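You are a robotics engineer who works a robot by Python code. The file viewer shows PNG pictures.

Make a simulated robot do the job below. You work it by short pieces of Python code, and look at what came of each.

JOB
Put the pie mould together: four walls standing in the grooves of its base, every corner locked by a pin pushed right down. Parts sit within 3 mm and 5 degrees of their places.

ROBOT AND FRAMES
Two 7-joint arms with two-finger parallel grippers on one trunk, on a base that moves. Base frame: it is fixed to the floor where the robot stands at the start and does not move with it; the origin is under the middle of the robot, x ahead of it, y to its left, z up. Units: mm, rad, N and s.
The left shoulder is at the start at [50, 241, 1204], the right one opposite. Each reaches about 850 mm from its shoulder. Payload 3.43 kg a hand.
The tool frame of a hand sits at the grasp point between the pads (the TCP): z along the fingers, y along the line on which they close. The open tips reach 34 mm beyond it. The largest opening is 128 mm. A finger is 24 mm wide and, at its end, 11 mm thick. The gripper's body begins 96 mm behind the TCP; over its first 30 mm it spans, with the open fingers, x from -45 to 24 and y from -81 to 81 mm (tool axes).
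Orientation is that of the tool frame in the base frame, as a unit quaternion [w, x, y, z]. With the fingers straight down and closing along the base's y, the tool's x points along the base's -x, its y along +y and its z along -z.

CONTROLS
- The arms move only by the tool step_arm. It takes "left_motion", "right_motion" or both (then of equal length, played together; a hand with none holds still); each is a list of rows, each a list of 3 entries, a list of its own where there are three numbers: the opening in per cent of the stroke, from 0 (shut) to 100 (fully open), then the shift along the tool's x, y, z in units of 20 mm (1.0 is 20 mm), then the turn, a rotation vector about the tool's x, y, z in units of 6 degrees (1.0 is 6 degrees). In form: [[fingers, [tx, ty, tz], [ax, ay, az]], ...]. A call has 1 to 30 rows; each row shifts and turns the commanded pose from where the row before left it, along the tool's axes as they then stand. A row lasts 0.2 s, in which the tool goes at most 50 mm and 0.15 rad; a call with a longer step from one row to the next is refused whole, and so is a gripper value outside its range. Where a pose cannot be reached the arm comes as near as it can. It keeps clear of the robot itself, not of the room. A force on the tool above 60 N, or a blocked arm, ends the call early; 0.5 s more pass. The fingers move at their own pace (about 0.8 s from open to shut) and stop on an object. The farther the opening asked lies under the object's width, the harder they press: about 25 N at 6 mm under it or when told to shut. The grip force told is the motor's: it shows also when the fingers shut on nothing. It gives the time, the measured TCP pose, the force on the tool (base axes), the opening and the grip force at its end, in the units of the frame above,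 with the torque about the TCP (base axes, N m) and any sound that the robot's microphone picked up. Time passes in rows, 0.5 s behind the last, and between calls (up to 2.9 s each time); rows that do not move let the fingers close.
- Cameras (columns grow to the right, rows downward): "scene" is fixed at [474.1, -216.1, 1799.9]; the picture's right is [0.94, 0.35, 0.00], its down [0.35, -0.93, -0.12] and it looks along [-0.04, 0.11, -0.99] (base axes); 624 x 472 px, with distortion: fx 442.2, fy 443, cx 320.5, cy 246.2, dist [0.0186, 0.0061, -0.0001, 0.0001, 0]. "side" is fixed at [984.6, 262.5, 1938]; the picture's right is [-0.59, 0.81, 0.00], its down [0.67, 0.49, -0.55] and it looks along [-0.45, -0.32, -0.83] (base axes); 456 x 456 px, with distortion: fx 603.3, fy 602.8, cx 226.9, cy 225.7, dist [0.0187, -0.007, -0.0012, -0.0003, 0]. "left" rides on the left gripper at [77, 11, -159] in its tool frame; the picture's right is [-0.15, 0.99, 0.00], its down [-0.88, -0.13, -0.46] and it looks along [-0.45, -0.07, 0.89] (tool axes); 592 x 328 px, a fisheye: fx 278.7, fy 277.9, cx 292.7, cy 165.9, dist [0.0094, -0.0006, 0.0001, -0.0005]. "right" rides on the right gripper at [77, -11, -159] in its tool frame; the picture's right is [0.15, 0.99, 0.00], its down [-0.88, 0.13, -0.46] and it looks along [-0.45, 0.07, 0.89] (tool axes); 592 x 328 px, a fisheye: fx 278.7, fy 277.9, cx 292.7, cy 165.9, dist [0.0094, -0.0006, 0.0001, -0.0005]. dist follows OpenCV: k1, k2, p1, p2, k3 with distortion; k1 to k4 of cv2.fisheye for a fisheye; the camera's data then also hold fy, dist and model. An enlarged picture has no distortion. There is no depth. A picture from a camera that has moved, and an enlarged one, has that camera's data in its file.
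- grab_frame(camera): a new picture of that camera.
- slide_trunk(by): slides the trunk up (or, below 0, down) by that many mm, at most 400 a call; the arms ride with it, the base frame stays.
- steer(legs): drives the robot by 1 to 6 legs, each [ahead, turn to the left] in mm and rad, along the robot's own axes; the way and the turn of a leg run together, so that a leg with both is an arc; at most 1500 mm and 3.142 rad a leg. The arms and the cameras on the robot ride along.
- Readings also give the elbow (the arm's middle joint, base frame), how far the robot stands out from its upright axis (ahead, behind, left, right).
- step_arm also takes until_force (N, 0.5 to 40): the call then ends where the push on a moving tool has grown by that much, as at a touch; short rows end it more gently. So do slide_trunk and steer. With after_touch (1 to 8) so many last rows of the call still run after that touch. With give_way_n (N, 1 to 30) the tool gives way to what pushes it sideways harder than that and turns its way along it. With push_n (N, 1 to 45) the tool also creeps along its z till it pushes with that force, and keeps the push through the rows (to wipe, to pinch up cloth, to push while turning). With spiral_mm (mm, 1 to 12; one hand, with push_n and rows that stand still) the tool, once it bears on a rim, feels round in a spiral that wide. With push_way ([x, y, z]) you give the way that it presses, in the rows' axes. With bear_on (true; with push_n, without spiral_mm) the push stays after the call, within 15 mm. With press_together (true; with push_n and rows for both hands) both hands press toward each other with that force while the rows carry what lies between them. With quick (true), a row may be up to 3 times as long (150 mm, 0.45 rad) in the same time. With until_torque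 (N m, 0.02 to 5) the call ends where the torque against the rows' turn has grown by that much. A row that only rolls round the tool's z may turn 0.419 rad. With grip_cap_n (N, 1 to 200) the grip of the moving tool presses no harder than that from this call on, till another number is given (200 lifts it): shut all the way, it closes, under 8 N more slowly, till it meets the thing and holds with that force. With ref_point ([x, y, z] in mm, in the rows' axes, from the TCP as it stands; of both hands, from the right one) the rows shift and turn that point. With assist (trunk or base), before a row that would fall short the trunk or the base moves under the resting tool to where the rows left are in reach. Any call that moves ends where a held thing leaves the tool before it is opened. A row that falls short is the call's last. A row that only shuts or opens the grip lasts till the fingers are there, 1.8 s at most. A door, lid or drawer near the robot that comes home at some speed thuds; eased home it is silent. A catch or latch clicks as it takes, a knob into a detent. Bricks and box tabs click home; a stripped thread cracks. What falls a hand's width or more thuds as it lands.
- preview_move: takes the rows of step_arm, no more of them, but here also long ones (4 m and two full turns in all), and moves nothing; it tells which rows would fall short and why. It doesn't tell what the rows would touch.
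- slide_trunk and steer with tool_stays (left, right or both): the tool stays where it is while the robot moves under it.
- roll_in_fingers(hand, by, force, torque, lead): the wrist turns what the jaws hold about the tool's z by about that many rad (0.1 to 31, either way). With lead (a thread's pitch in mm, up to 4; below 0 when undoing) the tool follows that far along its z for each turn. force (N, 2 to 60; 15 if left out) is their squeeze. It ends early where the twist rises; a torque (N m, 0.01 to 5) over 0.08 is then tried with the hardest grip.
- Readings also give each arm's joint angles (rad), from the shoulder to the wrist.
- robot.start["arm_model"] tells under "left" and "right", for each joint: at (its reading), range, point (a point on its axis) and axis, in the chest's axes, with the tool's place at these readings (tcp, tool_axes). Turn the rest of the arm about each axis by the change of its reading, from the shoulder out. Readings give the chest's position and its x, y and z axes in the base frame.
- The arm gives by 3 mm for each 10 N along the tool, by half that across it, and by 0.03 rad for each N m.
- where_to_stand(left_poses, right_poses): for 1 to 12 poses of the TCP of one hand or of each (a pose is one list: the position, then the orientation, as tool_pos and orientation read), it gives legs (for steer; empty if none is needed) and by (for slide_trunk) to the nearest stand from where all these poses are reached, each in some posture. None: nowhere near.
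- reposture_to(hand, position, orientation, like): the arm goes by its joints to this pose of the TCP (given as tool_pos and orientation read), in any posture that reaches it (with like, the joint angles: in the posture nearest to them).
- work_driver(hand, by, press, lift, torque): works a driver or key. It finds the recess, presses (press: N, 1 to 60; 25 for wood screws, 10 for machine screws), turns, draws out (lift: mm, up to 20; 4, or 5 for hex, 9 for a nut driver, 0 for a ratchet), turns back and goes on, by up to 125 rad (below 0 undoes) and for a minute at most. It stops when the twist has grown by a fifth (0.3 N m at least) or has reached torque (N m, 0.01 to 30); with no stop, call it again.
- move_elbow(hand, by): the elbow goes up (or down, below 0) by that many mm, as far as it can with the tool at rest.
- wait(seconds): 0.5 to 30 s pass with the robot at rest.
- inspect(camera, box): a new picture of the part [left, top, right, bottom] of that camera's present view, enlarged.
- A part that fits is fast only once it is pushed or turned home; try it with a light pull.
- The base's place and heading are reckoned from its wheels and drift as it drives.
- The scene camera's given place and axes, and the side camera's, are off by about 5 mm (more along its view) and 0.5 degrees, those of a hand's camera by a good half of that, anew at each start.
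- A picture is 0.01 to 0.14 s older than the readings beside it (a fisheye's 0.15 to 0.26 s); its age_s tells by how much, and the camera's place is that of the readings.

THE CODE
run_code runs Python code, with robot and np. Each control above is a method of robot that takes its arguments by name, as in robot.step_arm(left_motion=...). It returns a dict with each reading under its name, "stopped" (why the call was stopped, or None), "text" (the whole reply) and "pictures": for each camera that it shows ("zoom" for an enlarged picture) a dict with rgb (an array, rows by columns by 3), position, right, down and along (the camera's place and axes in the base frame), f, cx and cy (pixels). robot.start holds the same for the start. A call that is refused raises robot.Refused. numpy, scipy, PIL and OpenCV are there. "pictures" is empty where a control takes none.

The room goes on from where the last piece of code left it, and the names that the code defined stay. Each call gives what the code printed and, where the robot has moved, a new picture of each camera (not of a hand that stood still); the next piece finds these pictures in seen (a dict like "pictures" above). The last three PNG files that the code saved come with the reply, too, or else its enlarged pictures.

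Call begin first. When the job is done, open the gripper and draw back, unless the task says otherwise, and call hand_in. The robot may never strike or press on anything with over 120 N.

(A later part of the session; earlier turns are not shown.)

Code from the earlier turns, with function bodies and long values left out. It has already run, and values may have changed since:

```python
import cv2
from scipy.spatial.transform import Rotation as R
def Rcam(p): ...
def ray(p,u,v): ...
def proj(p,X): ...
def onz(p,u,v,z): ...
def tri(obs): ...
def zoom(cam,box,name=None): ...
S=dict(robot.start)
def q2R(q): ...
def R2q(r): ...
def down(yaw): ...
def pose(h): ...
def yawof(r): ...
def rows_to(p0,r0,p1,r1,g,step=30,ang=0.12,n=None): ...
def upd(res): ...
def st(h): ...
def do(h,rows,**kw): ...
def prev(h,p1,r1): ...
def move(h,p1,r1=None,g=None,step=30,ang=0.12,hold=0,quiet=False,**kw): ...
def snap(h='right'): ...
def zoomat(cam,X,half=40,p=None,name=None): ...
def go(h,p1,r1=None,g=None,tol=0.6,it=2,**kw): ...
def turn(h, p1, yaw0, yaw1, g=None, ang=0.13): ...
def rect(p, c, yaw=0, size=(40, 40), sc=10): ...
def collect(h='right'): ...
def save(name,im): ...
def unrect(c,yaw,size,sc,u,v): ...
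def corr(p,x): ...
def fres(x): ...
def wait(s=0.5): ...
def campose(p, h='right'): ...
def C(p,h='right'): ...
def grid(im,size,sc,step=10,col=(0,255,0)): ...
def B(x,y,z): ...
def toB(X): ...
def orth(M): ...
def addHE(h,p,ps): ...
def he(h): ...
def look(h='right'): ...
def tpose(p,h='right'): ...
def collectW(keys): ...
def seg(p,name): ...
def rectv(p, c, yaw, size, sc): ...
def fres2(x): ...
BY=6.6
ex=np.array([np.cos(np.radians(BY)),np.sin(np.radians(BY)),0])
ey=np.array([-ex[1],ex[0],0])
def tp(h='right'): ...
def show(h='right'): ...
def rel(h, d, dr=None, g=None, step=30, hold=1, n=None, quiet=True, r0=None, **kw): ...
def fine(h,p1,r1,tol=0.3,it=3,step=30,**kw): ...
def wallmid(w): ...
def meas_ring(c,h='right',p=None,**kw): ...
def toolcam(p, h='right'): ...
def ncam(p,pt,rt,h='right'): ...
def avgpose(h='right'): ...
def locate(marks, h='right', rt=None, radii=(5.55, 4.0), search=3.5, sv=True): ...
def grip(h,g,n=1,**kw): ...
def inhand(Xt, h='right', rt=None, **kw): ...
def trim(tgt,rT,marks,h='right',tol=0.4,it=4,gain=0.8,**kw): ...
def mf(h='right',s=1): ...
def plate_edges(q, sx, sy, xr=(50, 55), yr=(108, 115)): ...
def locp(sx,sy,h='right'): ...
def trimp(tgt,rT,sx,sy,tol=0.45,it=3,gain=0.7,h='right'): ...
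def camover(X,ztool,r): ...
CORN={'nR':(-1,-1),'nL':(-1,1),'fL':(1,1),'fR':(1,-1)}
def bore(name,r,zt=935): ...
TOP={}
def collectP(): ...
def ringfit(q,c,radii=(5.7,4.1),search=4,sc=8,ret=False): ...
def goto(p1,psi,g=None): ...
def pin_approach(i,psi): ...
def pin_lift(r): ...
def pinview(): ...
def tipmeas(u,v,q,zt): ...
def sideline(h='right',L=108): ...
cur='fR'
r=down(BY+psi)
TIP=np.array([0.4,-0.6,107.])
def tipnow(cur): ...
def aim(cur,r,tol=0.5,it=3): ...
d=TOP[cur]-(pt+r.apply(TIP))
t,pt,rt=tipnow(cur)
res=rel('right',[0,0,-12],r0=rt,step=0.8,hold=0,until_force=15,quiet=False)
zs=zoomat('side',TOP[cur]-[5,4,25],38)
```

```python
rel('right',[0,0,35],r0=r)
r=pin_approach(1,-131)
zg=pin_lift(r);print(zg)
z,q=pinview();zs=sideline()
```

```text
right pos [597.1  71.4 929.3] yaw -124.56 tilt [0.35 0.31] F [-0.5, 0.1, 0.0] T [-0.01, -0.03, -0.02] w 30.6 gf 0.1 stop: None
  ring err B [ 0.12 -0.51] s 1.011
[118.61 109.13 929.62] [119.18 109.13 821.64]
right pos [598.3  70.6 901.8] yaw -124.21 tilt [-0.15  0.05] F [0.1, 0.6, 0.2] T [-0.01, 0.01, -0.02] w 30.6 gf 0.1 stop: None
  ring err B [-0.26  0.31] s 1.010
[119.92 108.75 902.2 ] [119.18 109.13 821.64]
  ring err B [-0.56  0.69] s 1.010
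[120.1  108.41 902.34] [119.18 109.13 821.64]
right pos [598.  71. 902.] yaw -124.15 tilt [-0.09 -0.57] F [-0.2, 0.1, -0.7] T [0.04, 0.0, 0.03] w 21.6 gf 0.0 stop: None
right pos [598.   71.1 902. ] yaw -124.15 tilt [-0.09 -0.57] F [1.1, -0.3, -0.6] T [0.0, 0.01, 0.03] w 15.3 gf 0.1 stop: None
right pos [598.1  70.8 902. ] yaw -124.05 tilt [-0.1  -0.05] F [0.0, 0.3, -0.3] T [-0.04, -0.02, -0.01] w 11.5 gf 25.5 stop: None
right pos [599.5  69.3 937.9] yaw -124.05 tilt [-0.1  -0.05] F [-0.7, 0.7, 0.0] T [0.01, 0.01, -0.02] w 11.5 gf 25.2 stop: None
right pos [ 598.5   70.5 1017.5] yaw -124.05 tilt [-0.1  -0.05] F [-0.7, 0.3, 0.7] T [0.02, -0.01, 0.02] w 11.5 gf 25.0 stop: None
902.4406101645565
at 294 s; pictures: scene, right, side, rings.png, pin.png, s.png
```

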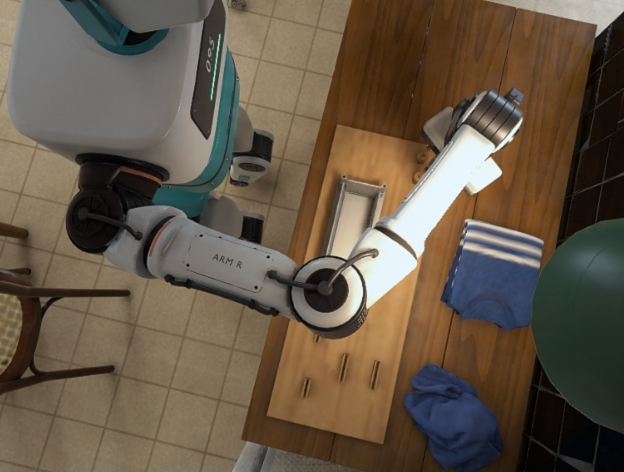

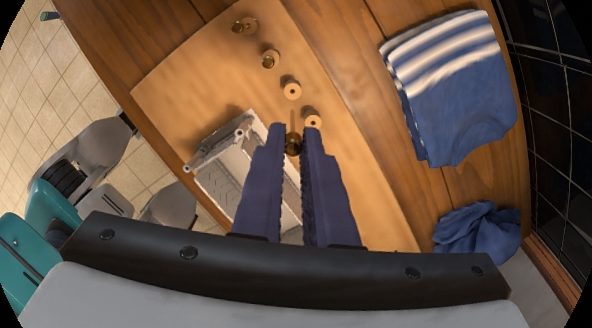

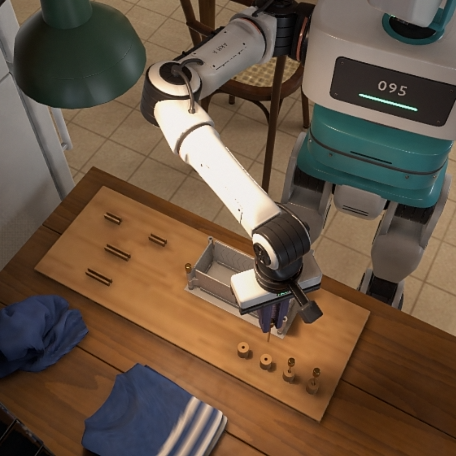

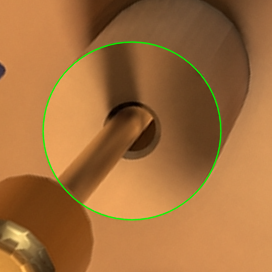

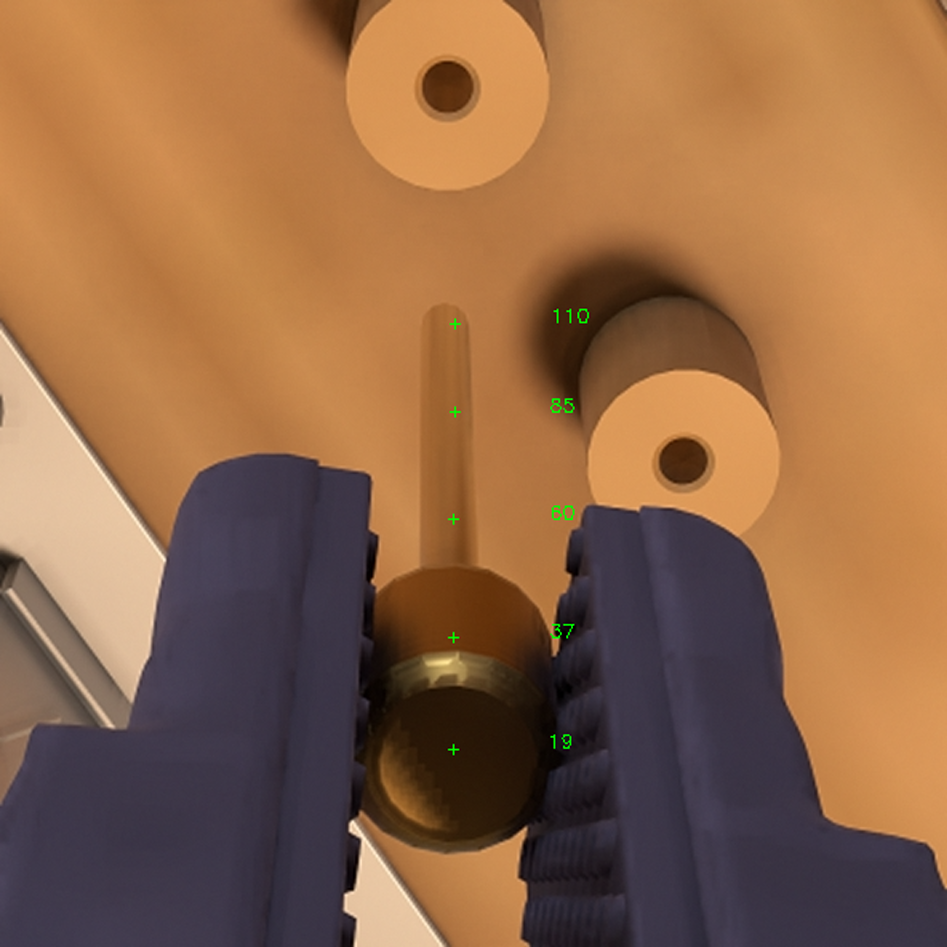

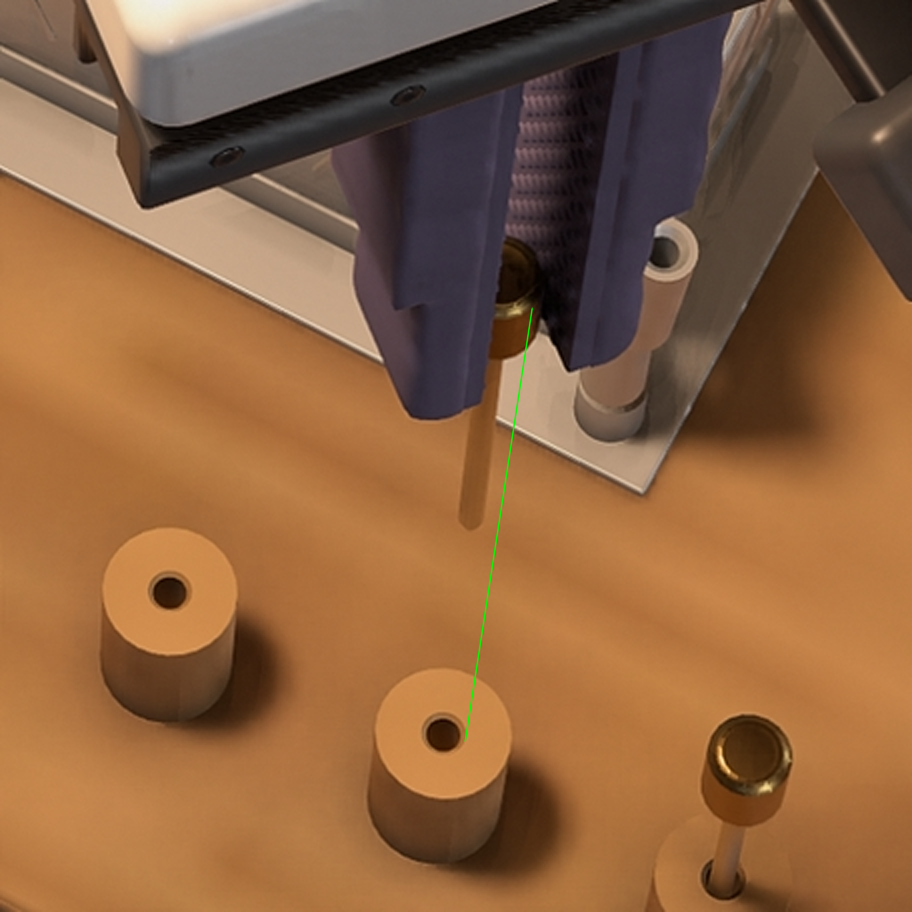

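```python
pt,rt=avgpose();a=pt-np.array([5,4,9])
def zon(zs,u,v,a):
    o,d=ray(zs,u/2,v/2);t=((a-o)[:2]@d[:2])/(d[:2]@d[:2]);return (o+t*d)[2]
print('pin length',zon(zs,509,272,a)-zon(zs,471,523,a),'holder height',zon(zs,442,733,a)-zon(zs,435,797,a),'head top over holder top',zon(zs,509,272,a)-zon(zs,442,733,a), 'lifted',pt[2]-zg)
def tilted(psi,tipv,headv):
    ax=np.array(tipv,float)-np.array(headv,float);ax/=np.linalg.norm(ax)
    return down(BY+psi)*R.from_rotvec(np.cross(ax,[0,0,1]))
def enter(cur,psi,r):
    goto([*TOP[cur][:2],1020],psi)
    pt,rt=avgpose();tg=TOP[cur]+[0,0,18]-r.apply(TIP)
    rel('right',tg-pt,r*rt.inv(),r0=rt,step=8,hold=3,until_force=3,quiet=False)
    t,pt,rt=tipnow(cur)
    d=TOP[cur]-t;d[2]=871-t[2]
    rel('right',d*[0.7,0.7,1],r0=rt,step=3,hold=2,until_force=3)
    t,pt,rt=aim(cur,r)
    res=rel('right',[0,0,847-t[2]],r0=rt,step=1.2,hold=0,until_force=3,quiet=False)
    mf();t,pt,rt=tipnow(cur)
    return res,rt
TIP=np.array([1.1,-0.8,108.]);cur='fL';psi=-135
r=tilted(psi,TIP,[-0.2,0,17]);print(r.apply(TIP-[-0.2,0,17]))
res,rt=enter(cur,psi,r)
z,q=pinview();zs=sideline()
```

```text
pin length 91.20347829915715 holder height 28.75100111231359 head top over holder top 178.37465242240557 lifted 115.02050196860034
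[  0.     0.   -91.01]
right pos [523.4  60.9 990.7] yaw -128.20 tilt [-0.37 -0.82] F [0.8, -0.8, 0.3] T [-0.02, -0.01, 0.04] w 11.5 gf 25.4 stop: None
  ring err B [-1.1   2.03] s 1.006
  tip [ 44.91 105.03 882.88] ring [ 45.6  106.98 865.5 ] tilt [-0.42 -0.79]
  ring err B [-0.94  1.39] s 1.005
  tip [ 45.71 107.71 871.72] ring [ 45.6  106.98 865.5 ] tilt [-0.41 -0.87]
  ring err B [-0.98  1.87] s 1.003
  tip [ 45.77 107.23 872.02] ring [ 45.6  106.98 865.5 ] tilt [-0.4  -0.86]
right pos [523.6  61.  955.3] yaw -128.20 tilt [-0.37 -0.82] F [-0.6, 0.0, -0.1] T [0.03, -0.03, -0.01] w 11.5 gf 24.8 stop: None
mean F [0.0, -0.23, 0.04] B [-0.03 -0.23] T [0.03, 0.01, 0.02]
  ring err B [-1.05  1.69] s 1.009
  tip [ 45.01 106.34 847.03] ring [ 45.6  106.98 865.5 ] tilt [-0.4 -0.8]
at 305 s; pictures: scene, right, side, rings.png, pin.png, s.png
```

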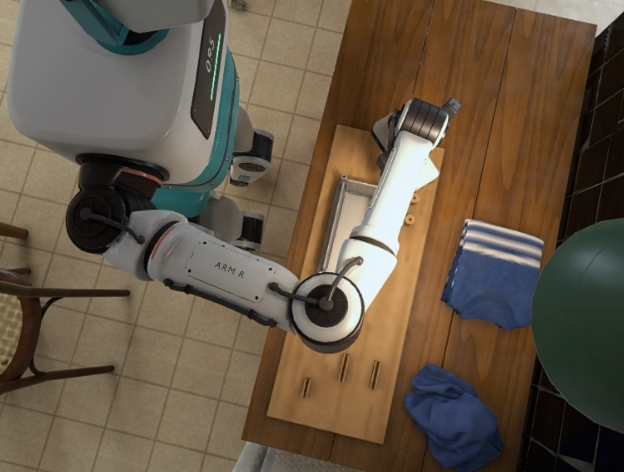

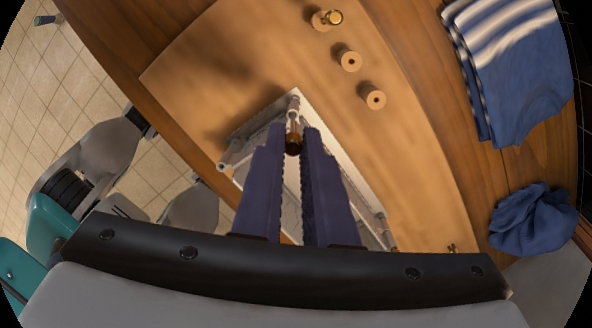

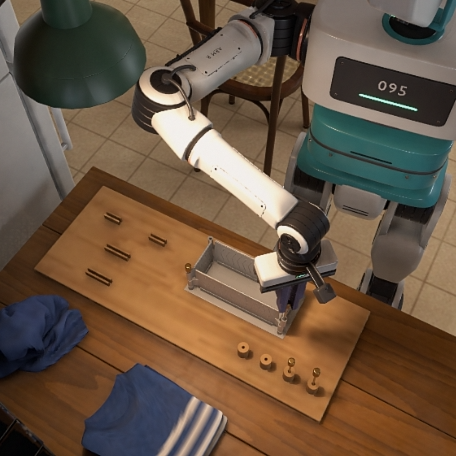

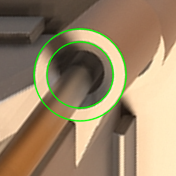

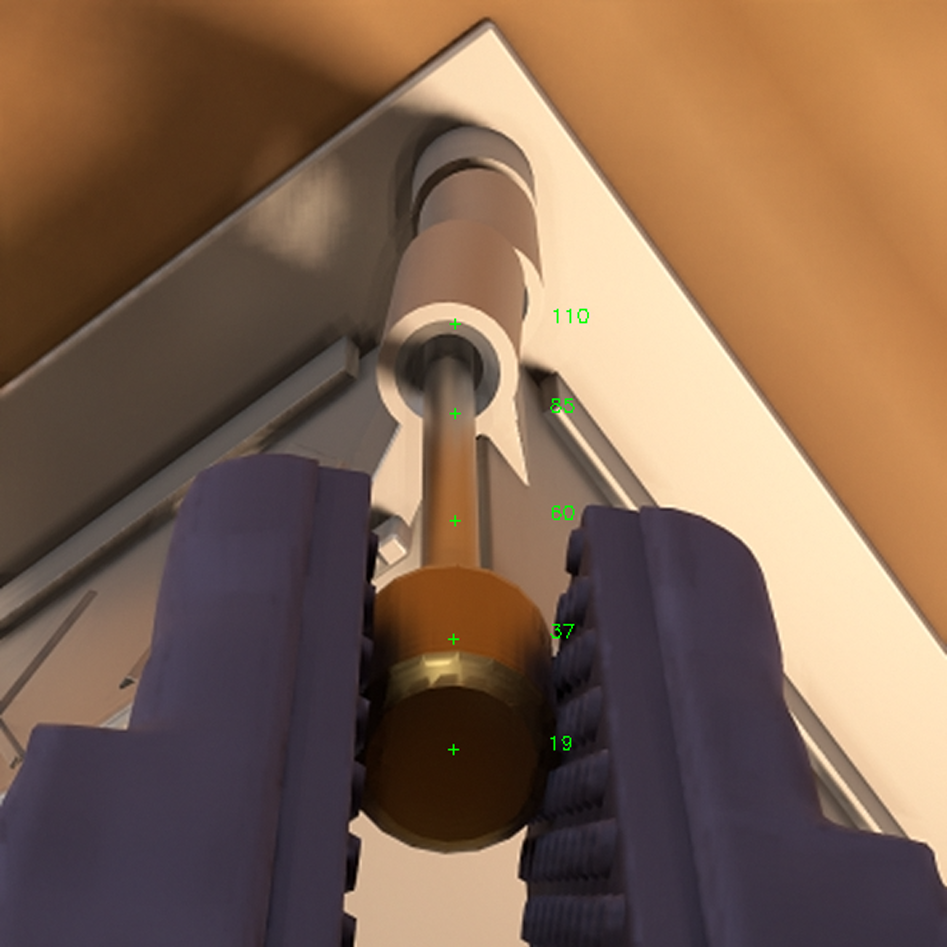

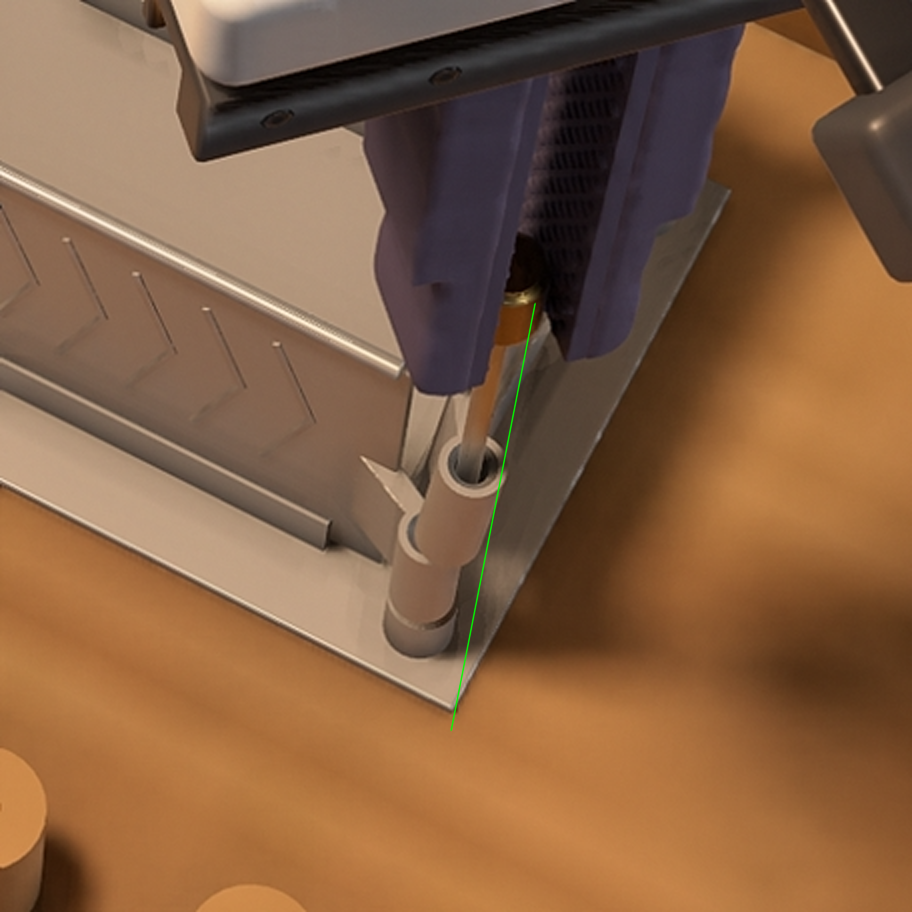

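```python
def toaxis(cur,dx=0,dy=0,it=3,tol=0.5):
    sx,sy=CORN[cur]
    for i in range(it+1):
        pt,rt=locp(sx,sy);t=pt+rt.apply(TIP);d=B(45*sx+dx,105*sy+dy,t[2])-t;print('  tip',toB(t))
        if np.linalg.norm(d)<tol or i==it:break
        rel('right',d*0.7,r0=rt,hold=2)
    mf();return t,pt,rt
t,pt,rt=toaxis(cur)
z,q=pinview();zs=sideline()
```

```text
plate err -0.42 0.16 at [ 45.1  107.93 955.04] yaw -128.25 tilt [-0.4 -0.8]
  tip [ 44.37 107.87 847.03]
  plate err -0.90 -0.11 at [ 45.57 105.86 954.35] yaw -128.22 tilt [-0.4  -0.81]
  tip [ 44.85 105.77 846.34]
  plate err -0.91 -0.13 at [ 45.59 105.87 954.4 ] yaw -128.21 tilt [-0.4  -0.81]
  tip [ 44.87 105.78 846.39]
  plate err -0.82 0.11 at [ 45.68 104.88 953.76] yaw -128.24 tilt [-0.41 -0.84]
  tip [ 44.95 104.75 845.76]
mean F [0.13, -0.02, -0.38] B [ 0.13 -0.03] T [-0.02, -0.03, -0.04]
at 308 s; pictures: scene, side, edge.png, pin.png, s.png
```

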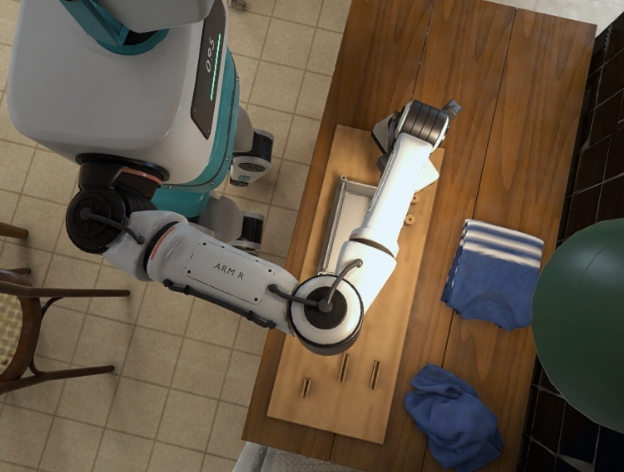

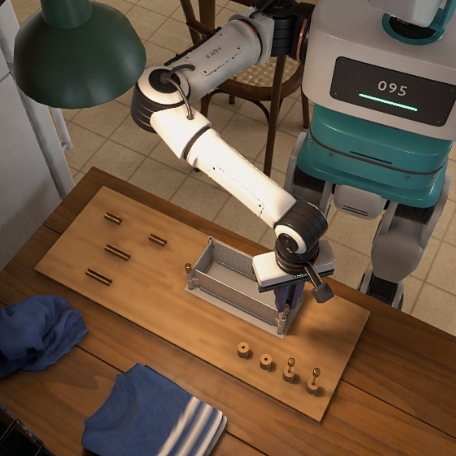

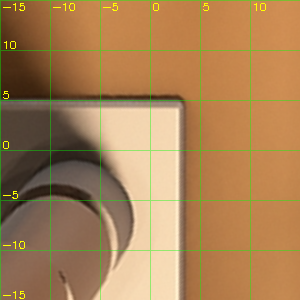

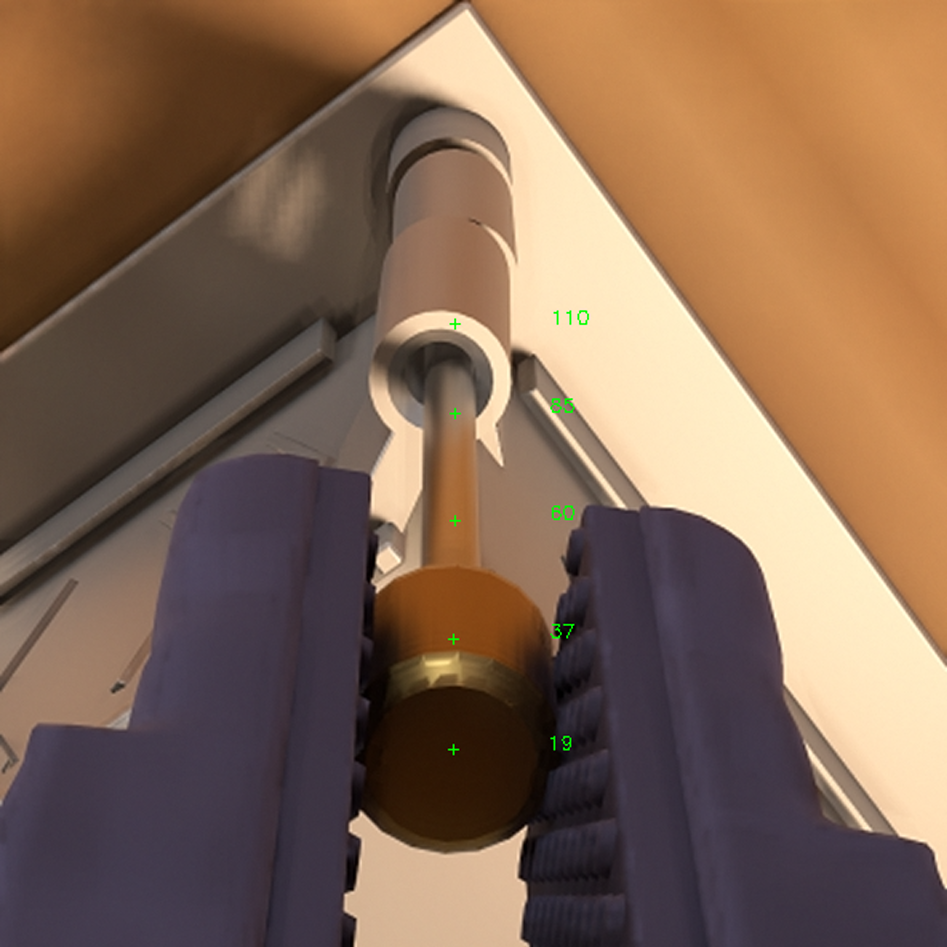

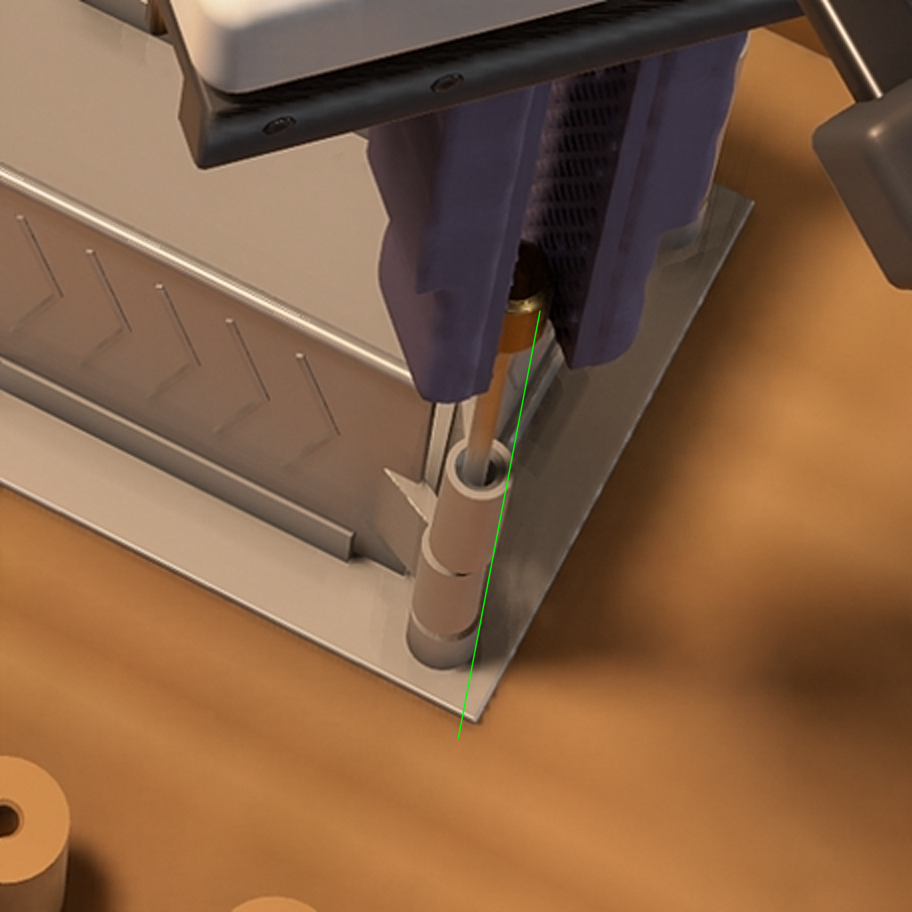

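```python
def drive(zg,rt):
    z0=avgpose()[0][2]
    res=rel('right',[0,0,(zg+2+18)-z0],r0=rt,step=1.2,hold=0,until_force=4,quiet=False)
    if res['stopped']: mf();show();return False
    res=rel('right',[0,0,-28],r0=rt,step=1.,hold=0,until_force=6,quiet=False)
    mf();z1=avgpose()[0][2];print('depth over holder level',z1-zg)
    if z1-zg>4.5: return False
    res=rel('right',[0,0,-10],r0=rt,step=0.8,hold=0,until_force=14,quiet=False)
    mf();z1=avgpose()[0][2];print('after push',z1-zg)
    return True
def release(r):
    rel('right',[0,0,0.8],r0=r,hold=0)
    grip('right',12,2);grip('right',24,1)
    rel('right',[0,0,50],r0=r,step=10,quiet=False)
ok=drive(zg,rt)
if ok: release(r)
z,q=pinview();zs=zoomat('side',TOP[cur]-[5,4,25],38);save('s.png',cv2.resize(zs['rgb'],None,fx=2,fy=2,interpolation=cv2.INTER_CUBIC))
```

```text
right pos [524.1  58.5 922.5] yaw -128.20 tilt [-0.37 -0.82] F [1.0, -0.3, 0.0] T [-0.02, 0.03, 0.01] w 11.5 gf 24.9 stop: None
right pos [524.2  57.9 905.6] yaw -128.20 tilt [-0.32 -0.92] F [-1.1, 0.2, 0.5] T [-0.04, -0.01, -0.01] w 11.5 gf 24.8 stop: stopped in row 22 (right hand): the force on the tool changed by as much as was asked; the commanded pose now lies on the row's line, as far along as the tool got
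mean F [-0.09, -0.2, 0.4] B [-0.11 -0.19] T [-0.04, 0.03, -0.01]
depth over holder level 2.963811506945035
right pos [524.   58.2 905.5] yaw -128.20 tilt [-0.32 -0.92] F [0.3, -0.3, 1.0] T [0.0, -0.04, -0.02] w 11.5 gf 25.4 stop: stopped in row 11 (right hand): the force on the tool changed by as much as was asked; the commanded pose now lies on the row's line, as far along as the tool got
mean F [-0.07, -0.06, 0.36] B [-0.08 -0.05] T [-0.02, 0.0, 0.0]
after push 2.9026122037234927
right pos [524.1  58.2 905.6] yaw -128.20 tilt [-0.37 -0.82] F [-0.7, -0.6, 0.4] T [0.01, 0.03, 0.01] w 15.5 gf 0.0 stop: None
right pos [524.1  58.2 905.6] yaw -128.20 tilt [-0.37 -0.82] F [-0.1, 0.0, 0.2] T [-0.04, -0.03, 0.01] w 30.7 gf 0.1 stop: None
right pos [524.4  57.6 956. ] yaw -128.20 tilt [-0.37 -0.82] F [0.6, 0.3, 0.4] T [-0.01, 0.01, -0.01] w 30.7 gf 0.1 stop: None
at 327 s; pictures: scene, right, side, pin.png, s.png
```

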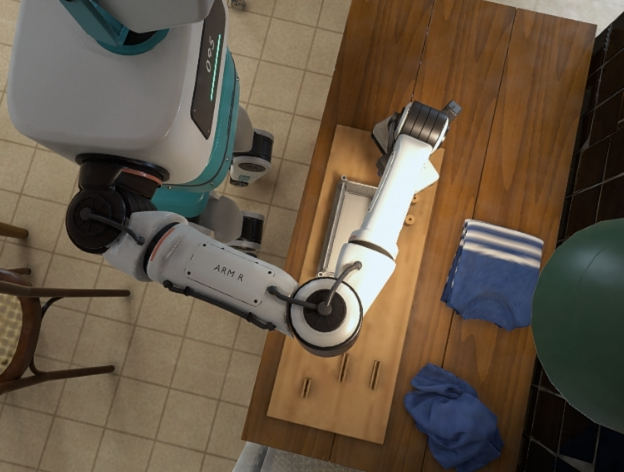

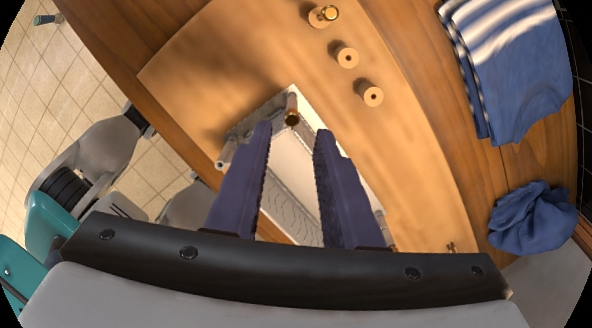

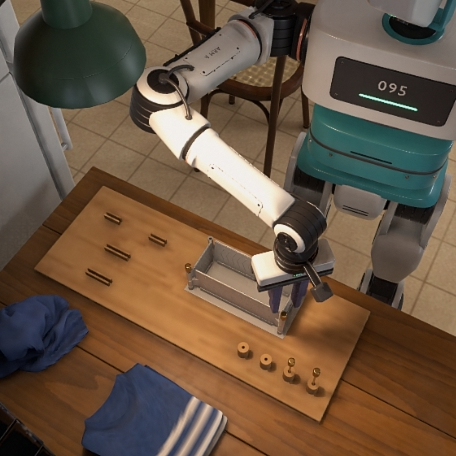

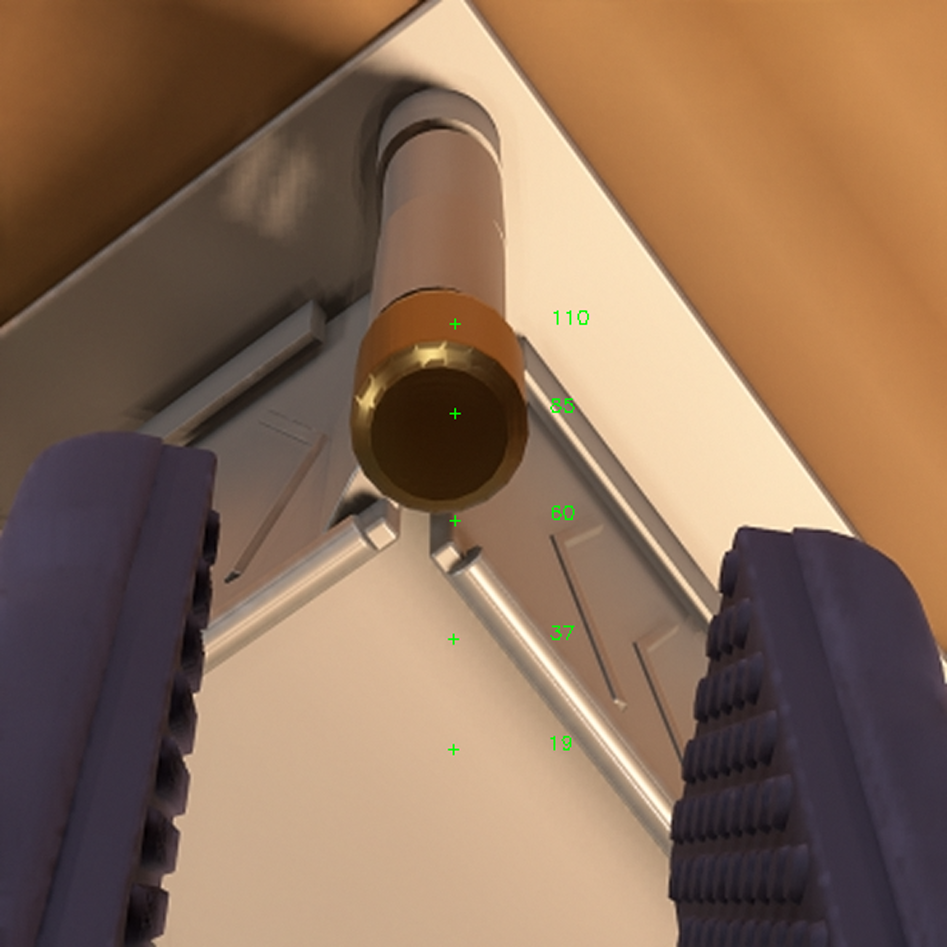

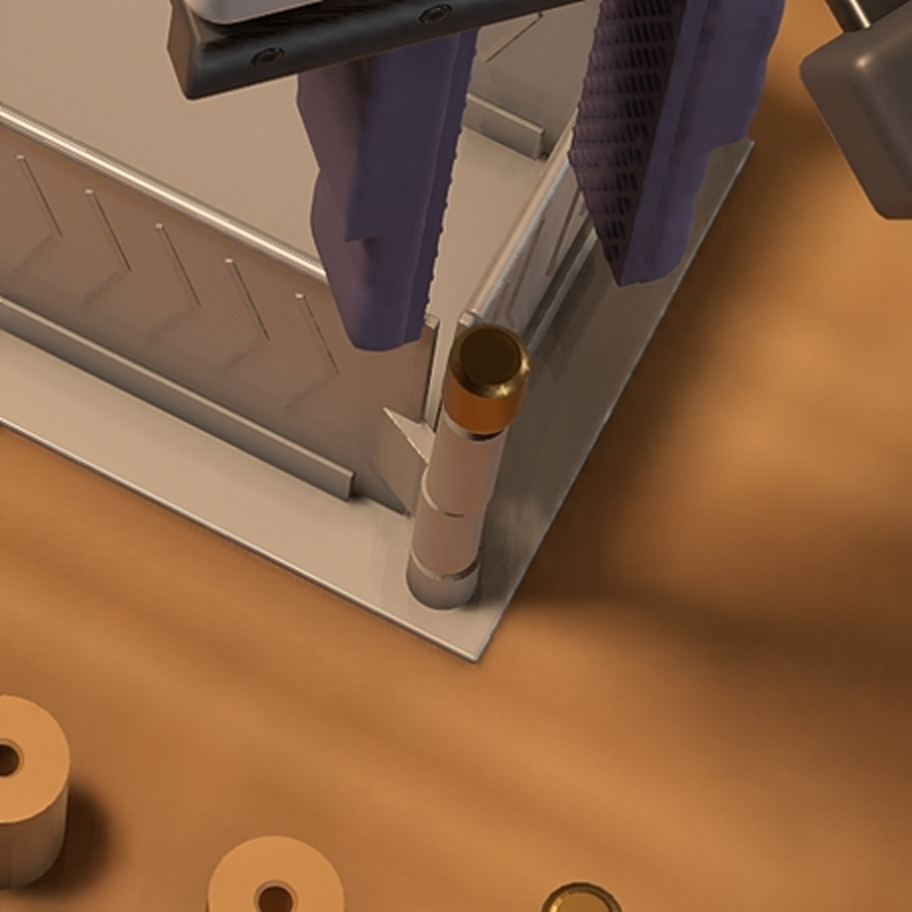

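```python
rel('right',[0,0,35],r0=r)
r=pin_approach(2,-87)
zg=pin_lift(r);print(zg)
z,q=pinview();zs=sideline()
```

```text
right pos [592.3 121.7 929. ] yaw -80.34 tilt [0.22 0.26] F [0.0, -0.3, 0.4] T [0.03, -0.01, -0.04] w 30.7 gf 0.0 stop: None
  ring err B [-0.46 -0.58] s 1.008
[119.8  160.57 929.42] [118.71 159.85 821.75]
right pos [589.9 120.9 902.6] yaw -80.34 tilt [0.15 0.18] F [-0.6, -0.1, 0.1] T [0.0, -0.01, -0.01] w 30.7 gf 0.1 stop: None
  ring err B [-0.23 -0.37] s 1.010
[117.86 159.9  902.59] [118.71 159.85 821.75]
  ring err B [-0.18 -0.56] s 1.010
[117.86 160.16 902.93] [118.71 159.85 821.75]
right pos [590.3 121.  902.9] yaw -80.34 tilt [-0.09  0.07] F [-1.0, 0.1, 0.0] T [0.04, 0.04, 0.0] w 21.2 gf 0.1 stop: None
right pos [590.2 121.1 902.9] yaw -80.35 tilt [-0.25  0.06] F [0.4, -0.5, 0.4] T [0.0, -0.02, 0.01] w 15.4 gf 0.0 stop: None
right pos [590.2 121.1 902.9] yaw -80.35 tilt [-0.25  0.06] F [0.3, -0.5, -0.3] T [-0.01, -0.01, 0.02] w 11.8 gf 25.0 stop: None
right pos [590.  121.1 937.8] yaw -80.35 tilt [-0.41  0.05] F [0.1, 0.3, 0.3] T [0.0, -0.04, -0.01] w 11.7 gf 24.7 stop: None
right pos [ 591.   121.2 1017.6] yaw -80.51 tilt [-0.32 -0.03] F [-0.6, 0.0, 0.4] T [-0.02, -0.01, 0.0] w 11.7 gf 25.4 stop: None
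902.9773449437904
at 341 s; pictures: scene, right, side, rings.png, pin.png, s.png
```

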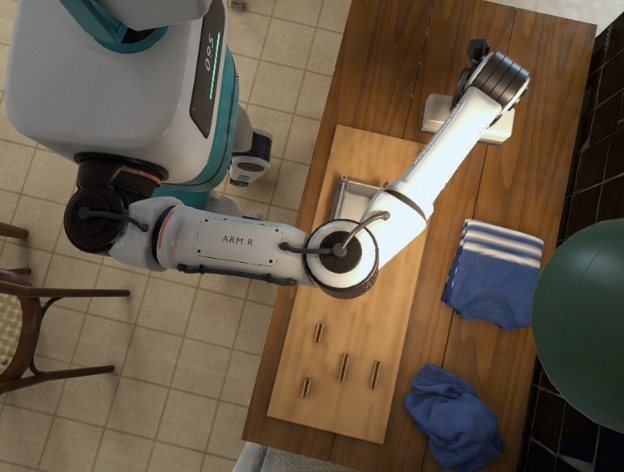

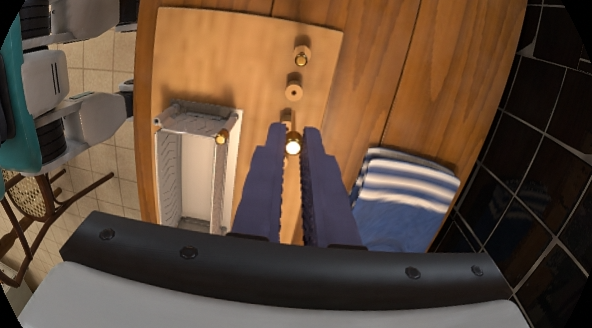

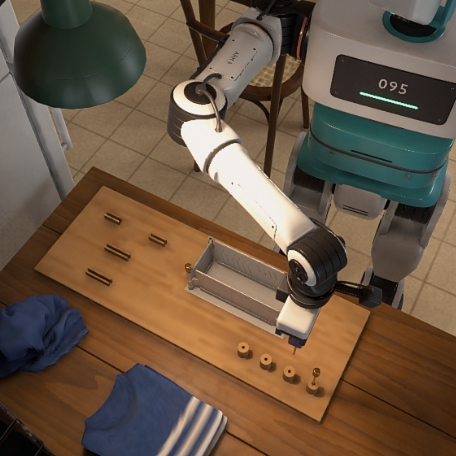

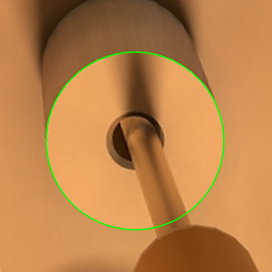

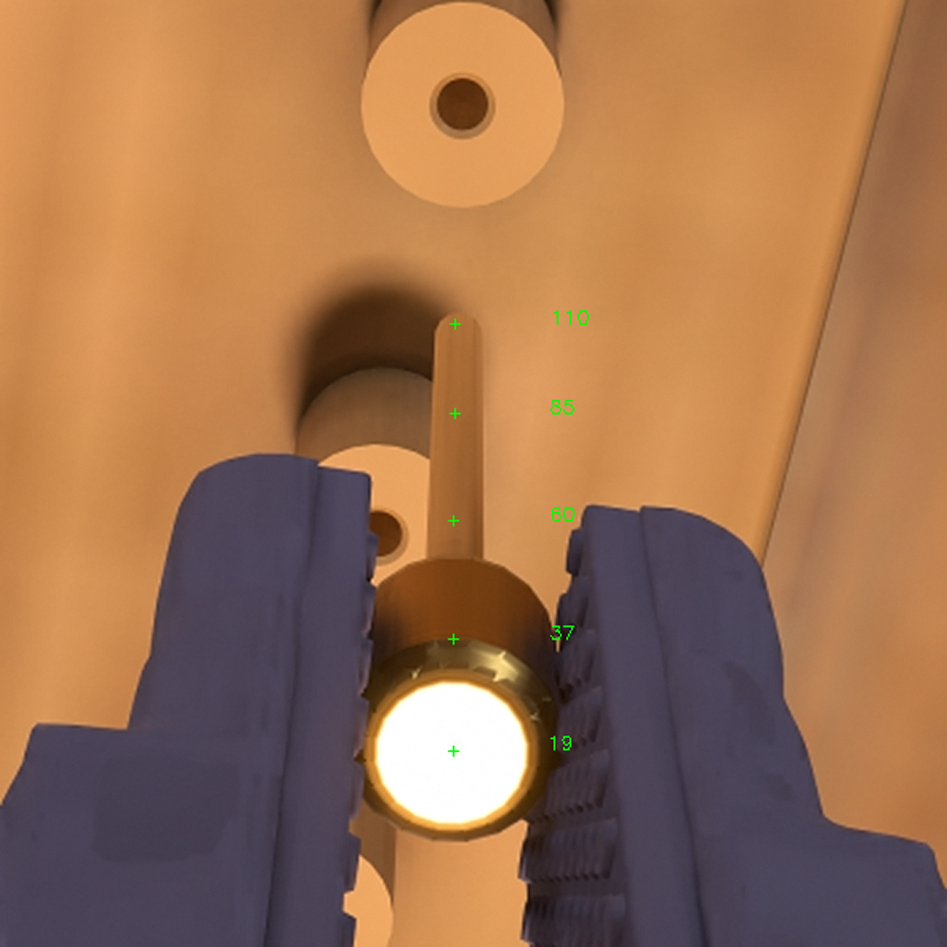

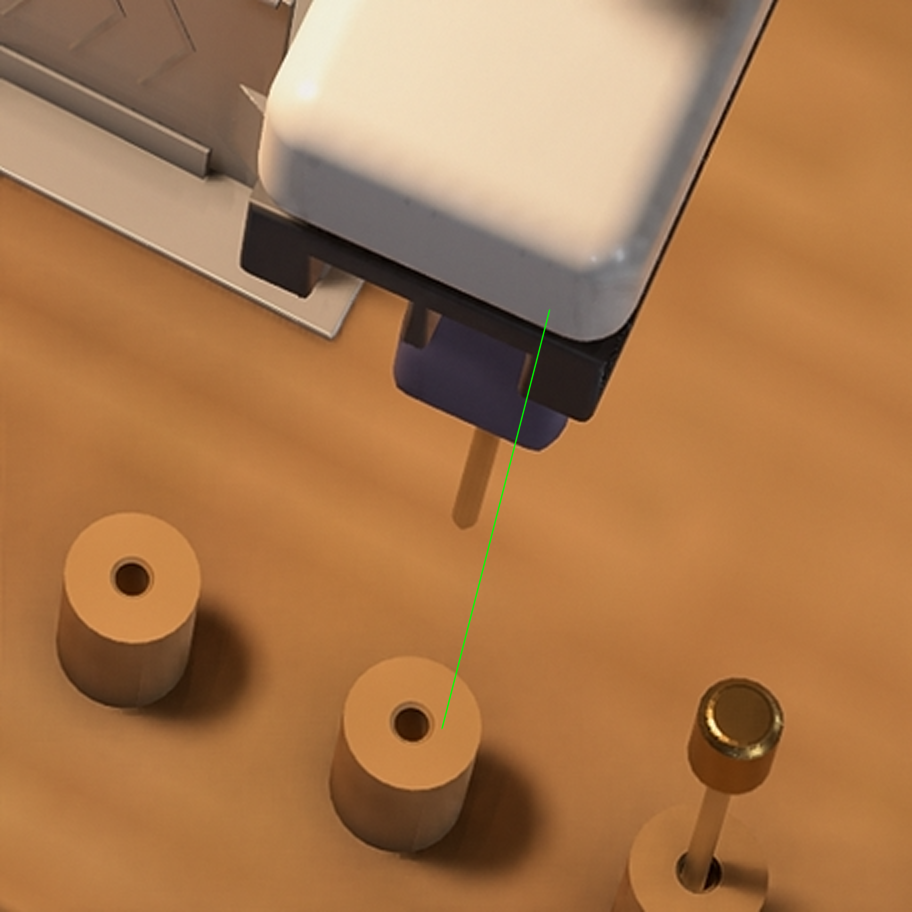

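```python
TIP=np.array([0.2,0.3,108.5]);cur='nL';psi=-45;TOP['nL']=B(-45.2,105.8,865.5)
r=tilted(psi,TIP,[0.2,-0.1,18])
res,rt=enter(cur,psi,r)
if not res['stopped']: t,pt,rt=toaxis(cur,dx=-0.5,it=2)
z,q=pinview();zs=sideline()
```

```text
right pos [434.6  48.9 990.7] yaw -38.17 tilt [-0.11  0.04] F [-0.9, -0.1, -0.9] T [-0.02, 0.0, 0.01] w 11.7 gf 24.8 stop: None
  ring err B [-0.59  0.45] s 0.998
  tip [-44.99 105.44 882.  ] ring [-45.2 105.8 865.5] tilt [-0.13 -0.02]
  ring err B [-0.9   0.53] s 0.998
  tip [-44.46 105.29 870.89] ring [-45.2 105.8 865.5] tilt [-0.2   0.04]
  ring err B [-0.32  0.73] s 0.999
  tip [-45.72 105.2  871.05] ring [-45.2 105.8 865.5] tilt [-0.1   0.04]
  ring err B [-1.36  0.24] s 1.002
  tip [-45.78 105.62 871.44] ring [-45.2 105.8 865.5] tilt [-0.15 -0.03]
  ring err B [-0.65  0.09] s 1.000
  tip [-44.85 106.41 871.56] ring [-45.2 105.8 865.5] tilt [-0.21 -0.07]
right pos [434.9  48.9 954.8] yaw -38.17 tilt [-0.11  0.04] F [-0.1, 0.5, -0.3] T [0.01, -0.02, 0.0] w 11.7 gf 25.0 stop: None
mean F [-0.14, 0.1, -0.25] B [-0.13  0.12] T [-0.01, -0.02, -0.03]
  ring err B [0.26 0.07] s 1.004
  tip [-45.42 105.78 846.53] ring [-45.2 105.8 865.5] tilt [-0.16 -0.05]
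  plate err -0.91 -1.13 at [-44.   106.69 955.03] yaw -38.27 tilt [-0.16 -0.05]
  tip [-44.25 106.97 846.53]
  plate err -2.33 -1.81 at [-44.59 105.51 954.57] yaw -38.19 tilt [-0.16 -0.04]
  tip [-44.83 105.83 846.07]
  plate err -0.89 -0.88 at [-44.26 104.19 954.38] yaw -38.16 tilt [-0.16  0.08]
  tip [-44.47 104.73 845.88]
mean F [-0.01, -0.13, -0.19] B [-0.02 -0.13] T [0.02, 0.02, -0.02]
at 356 s; pictures: scene, right, side, edge.png, pin.png, s.png
```

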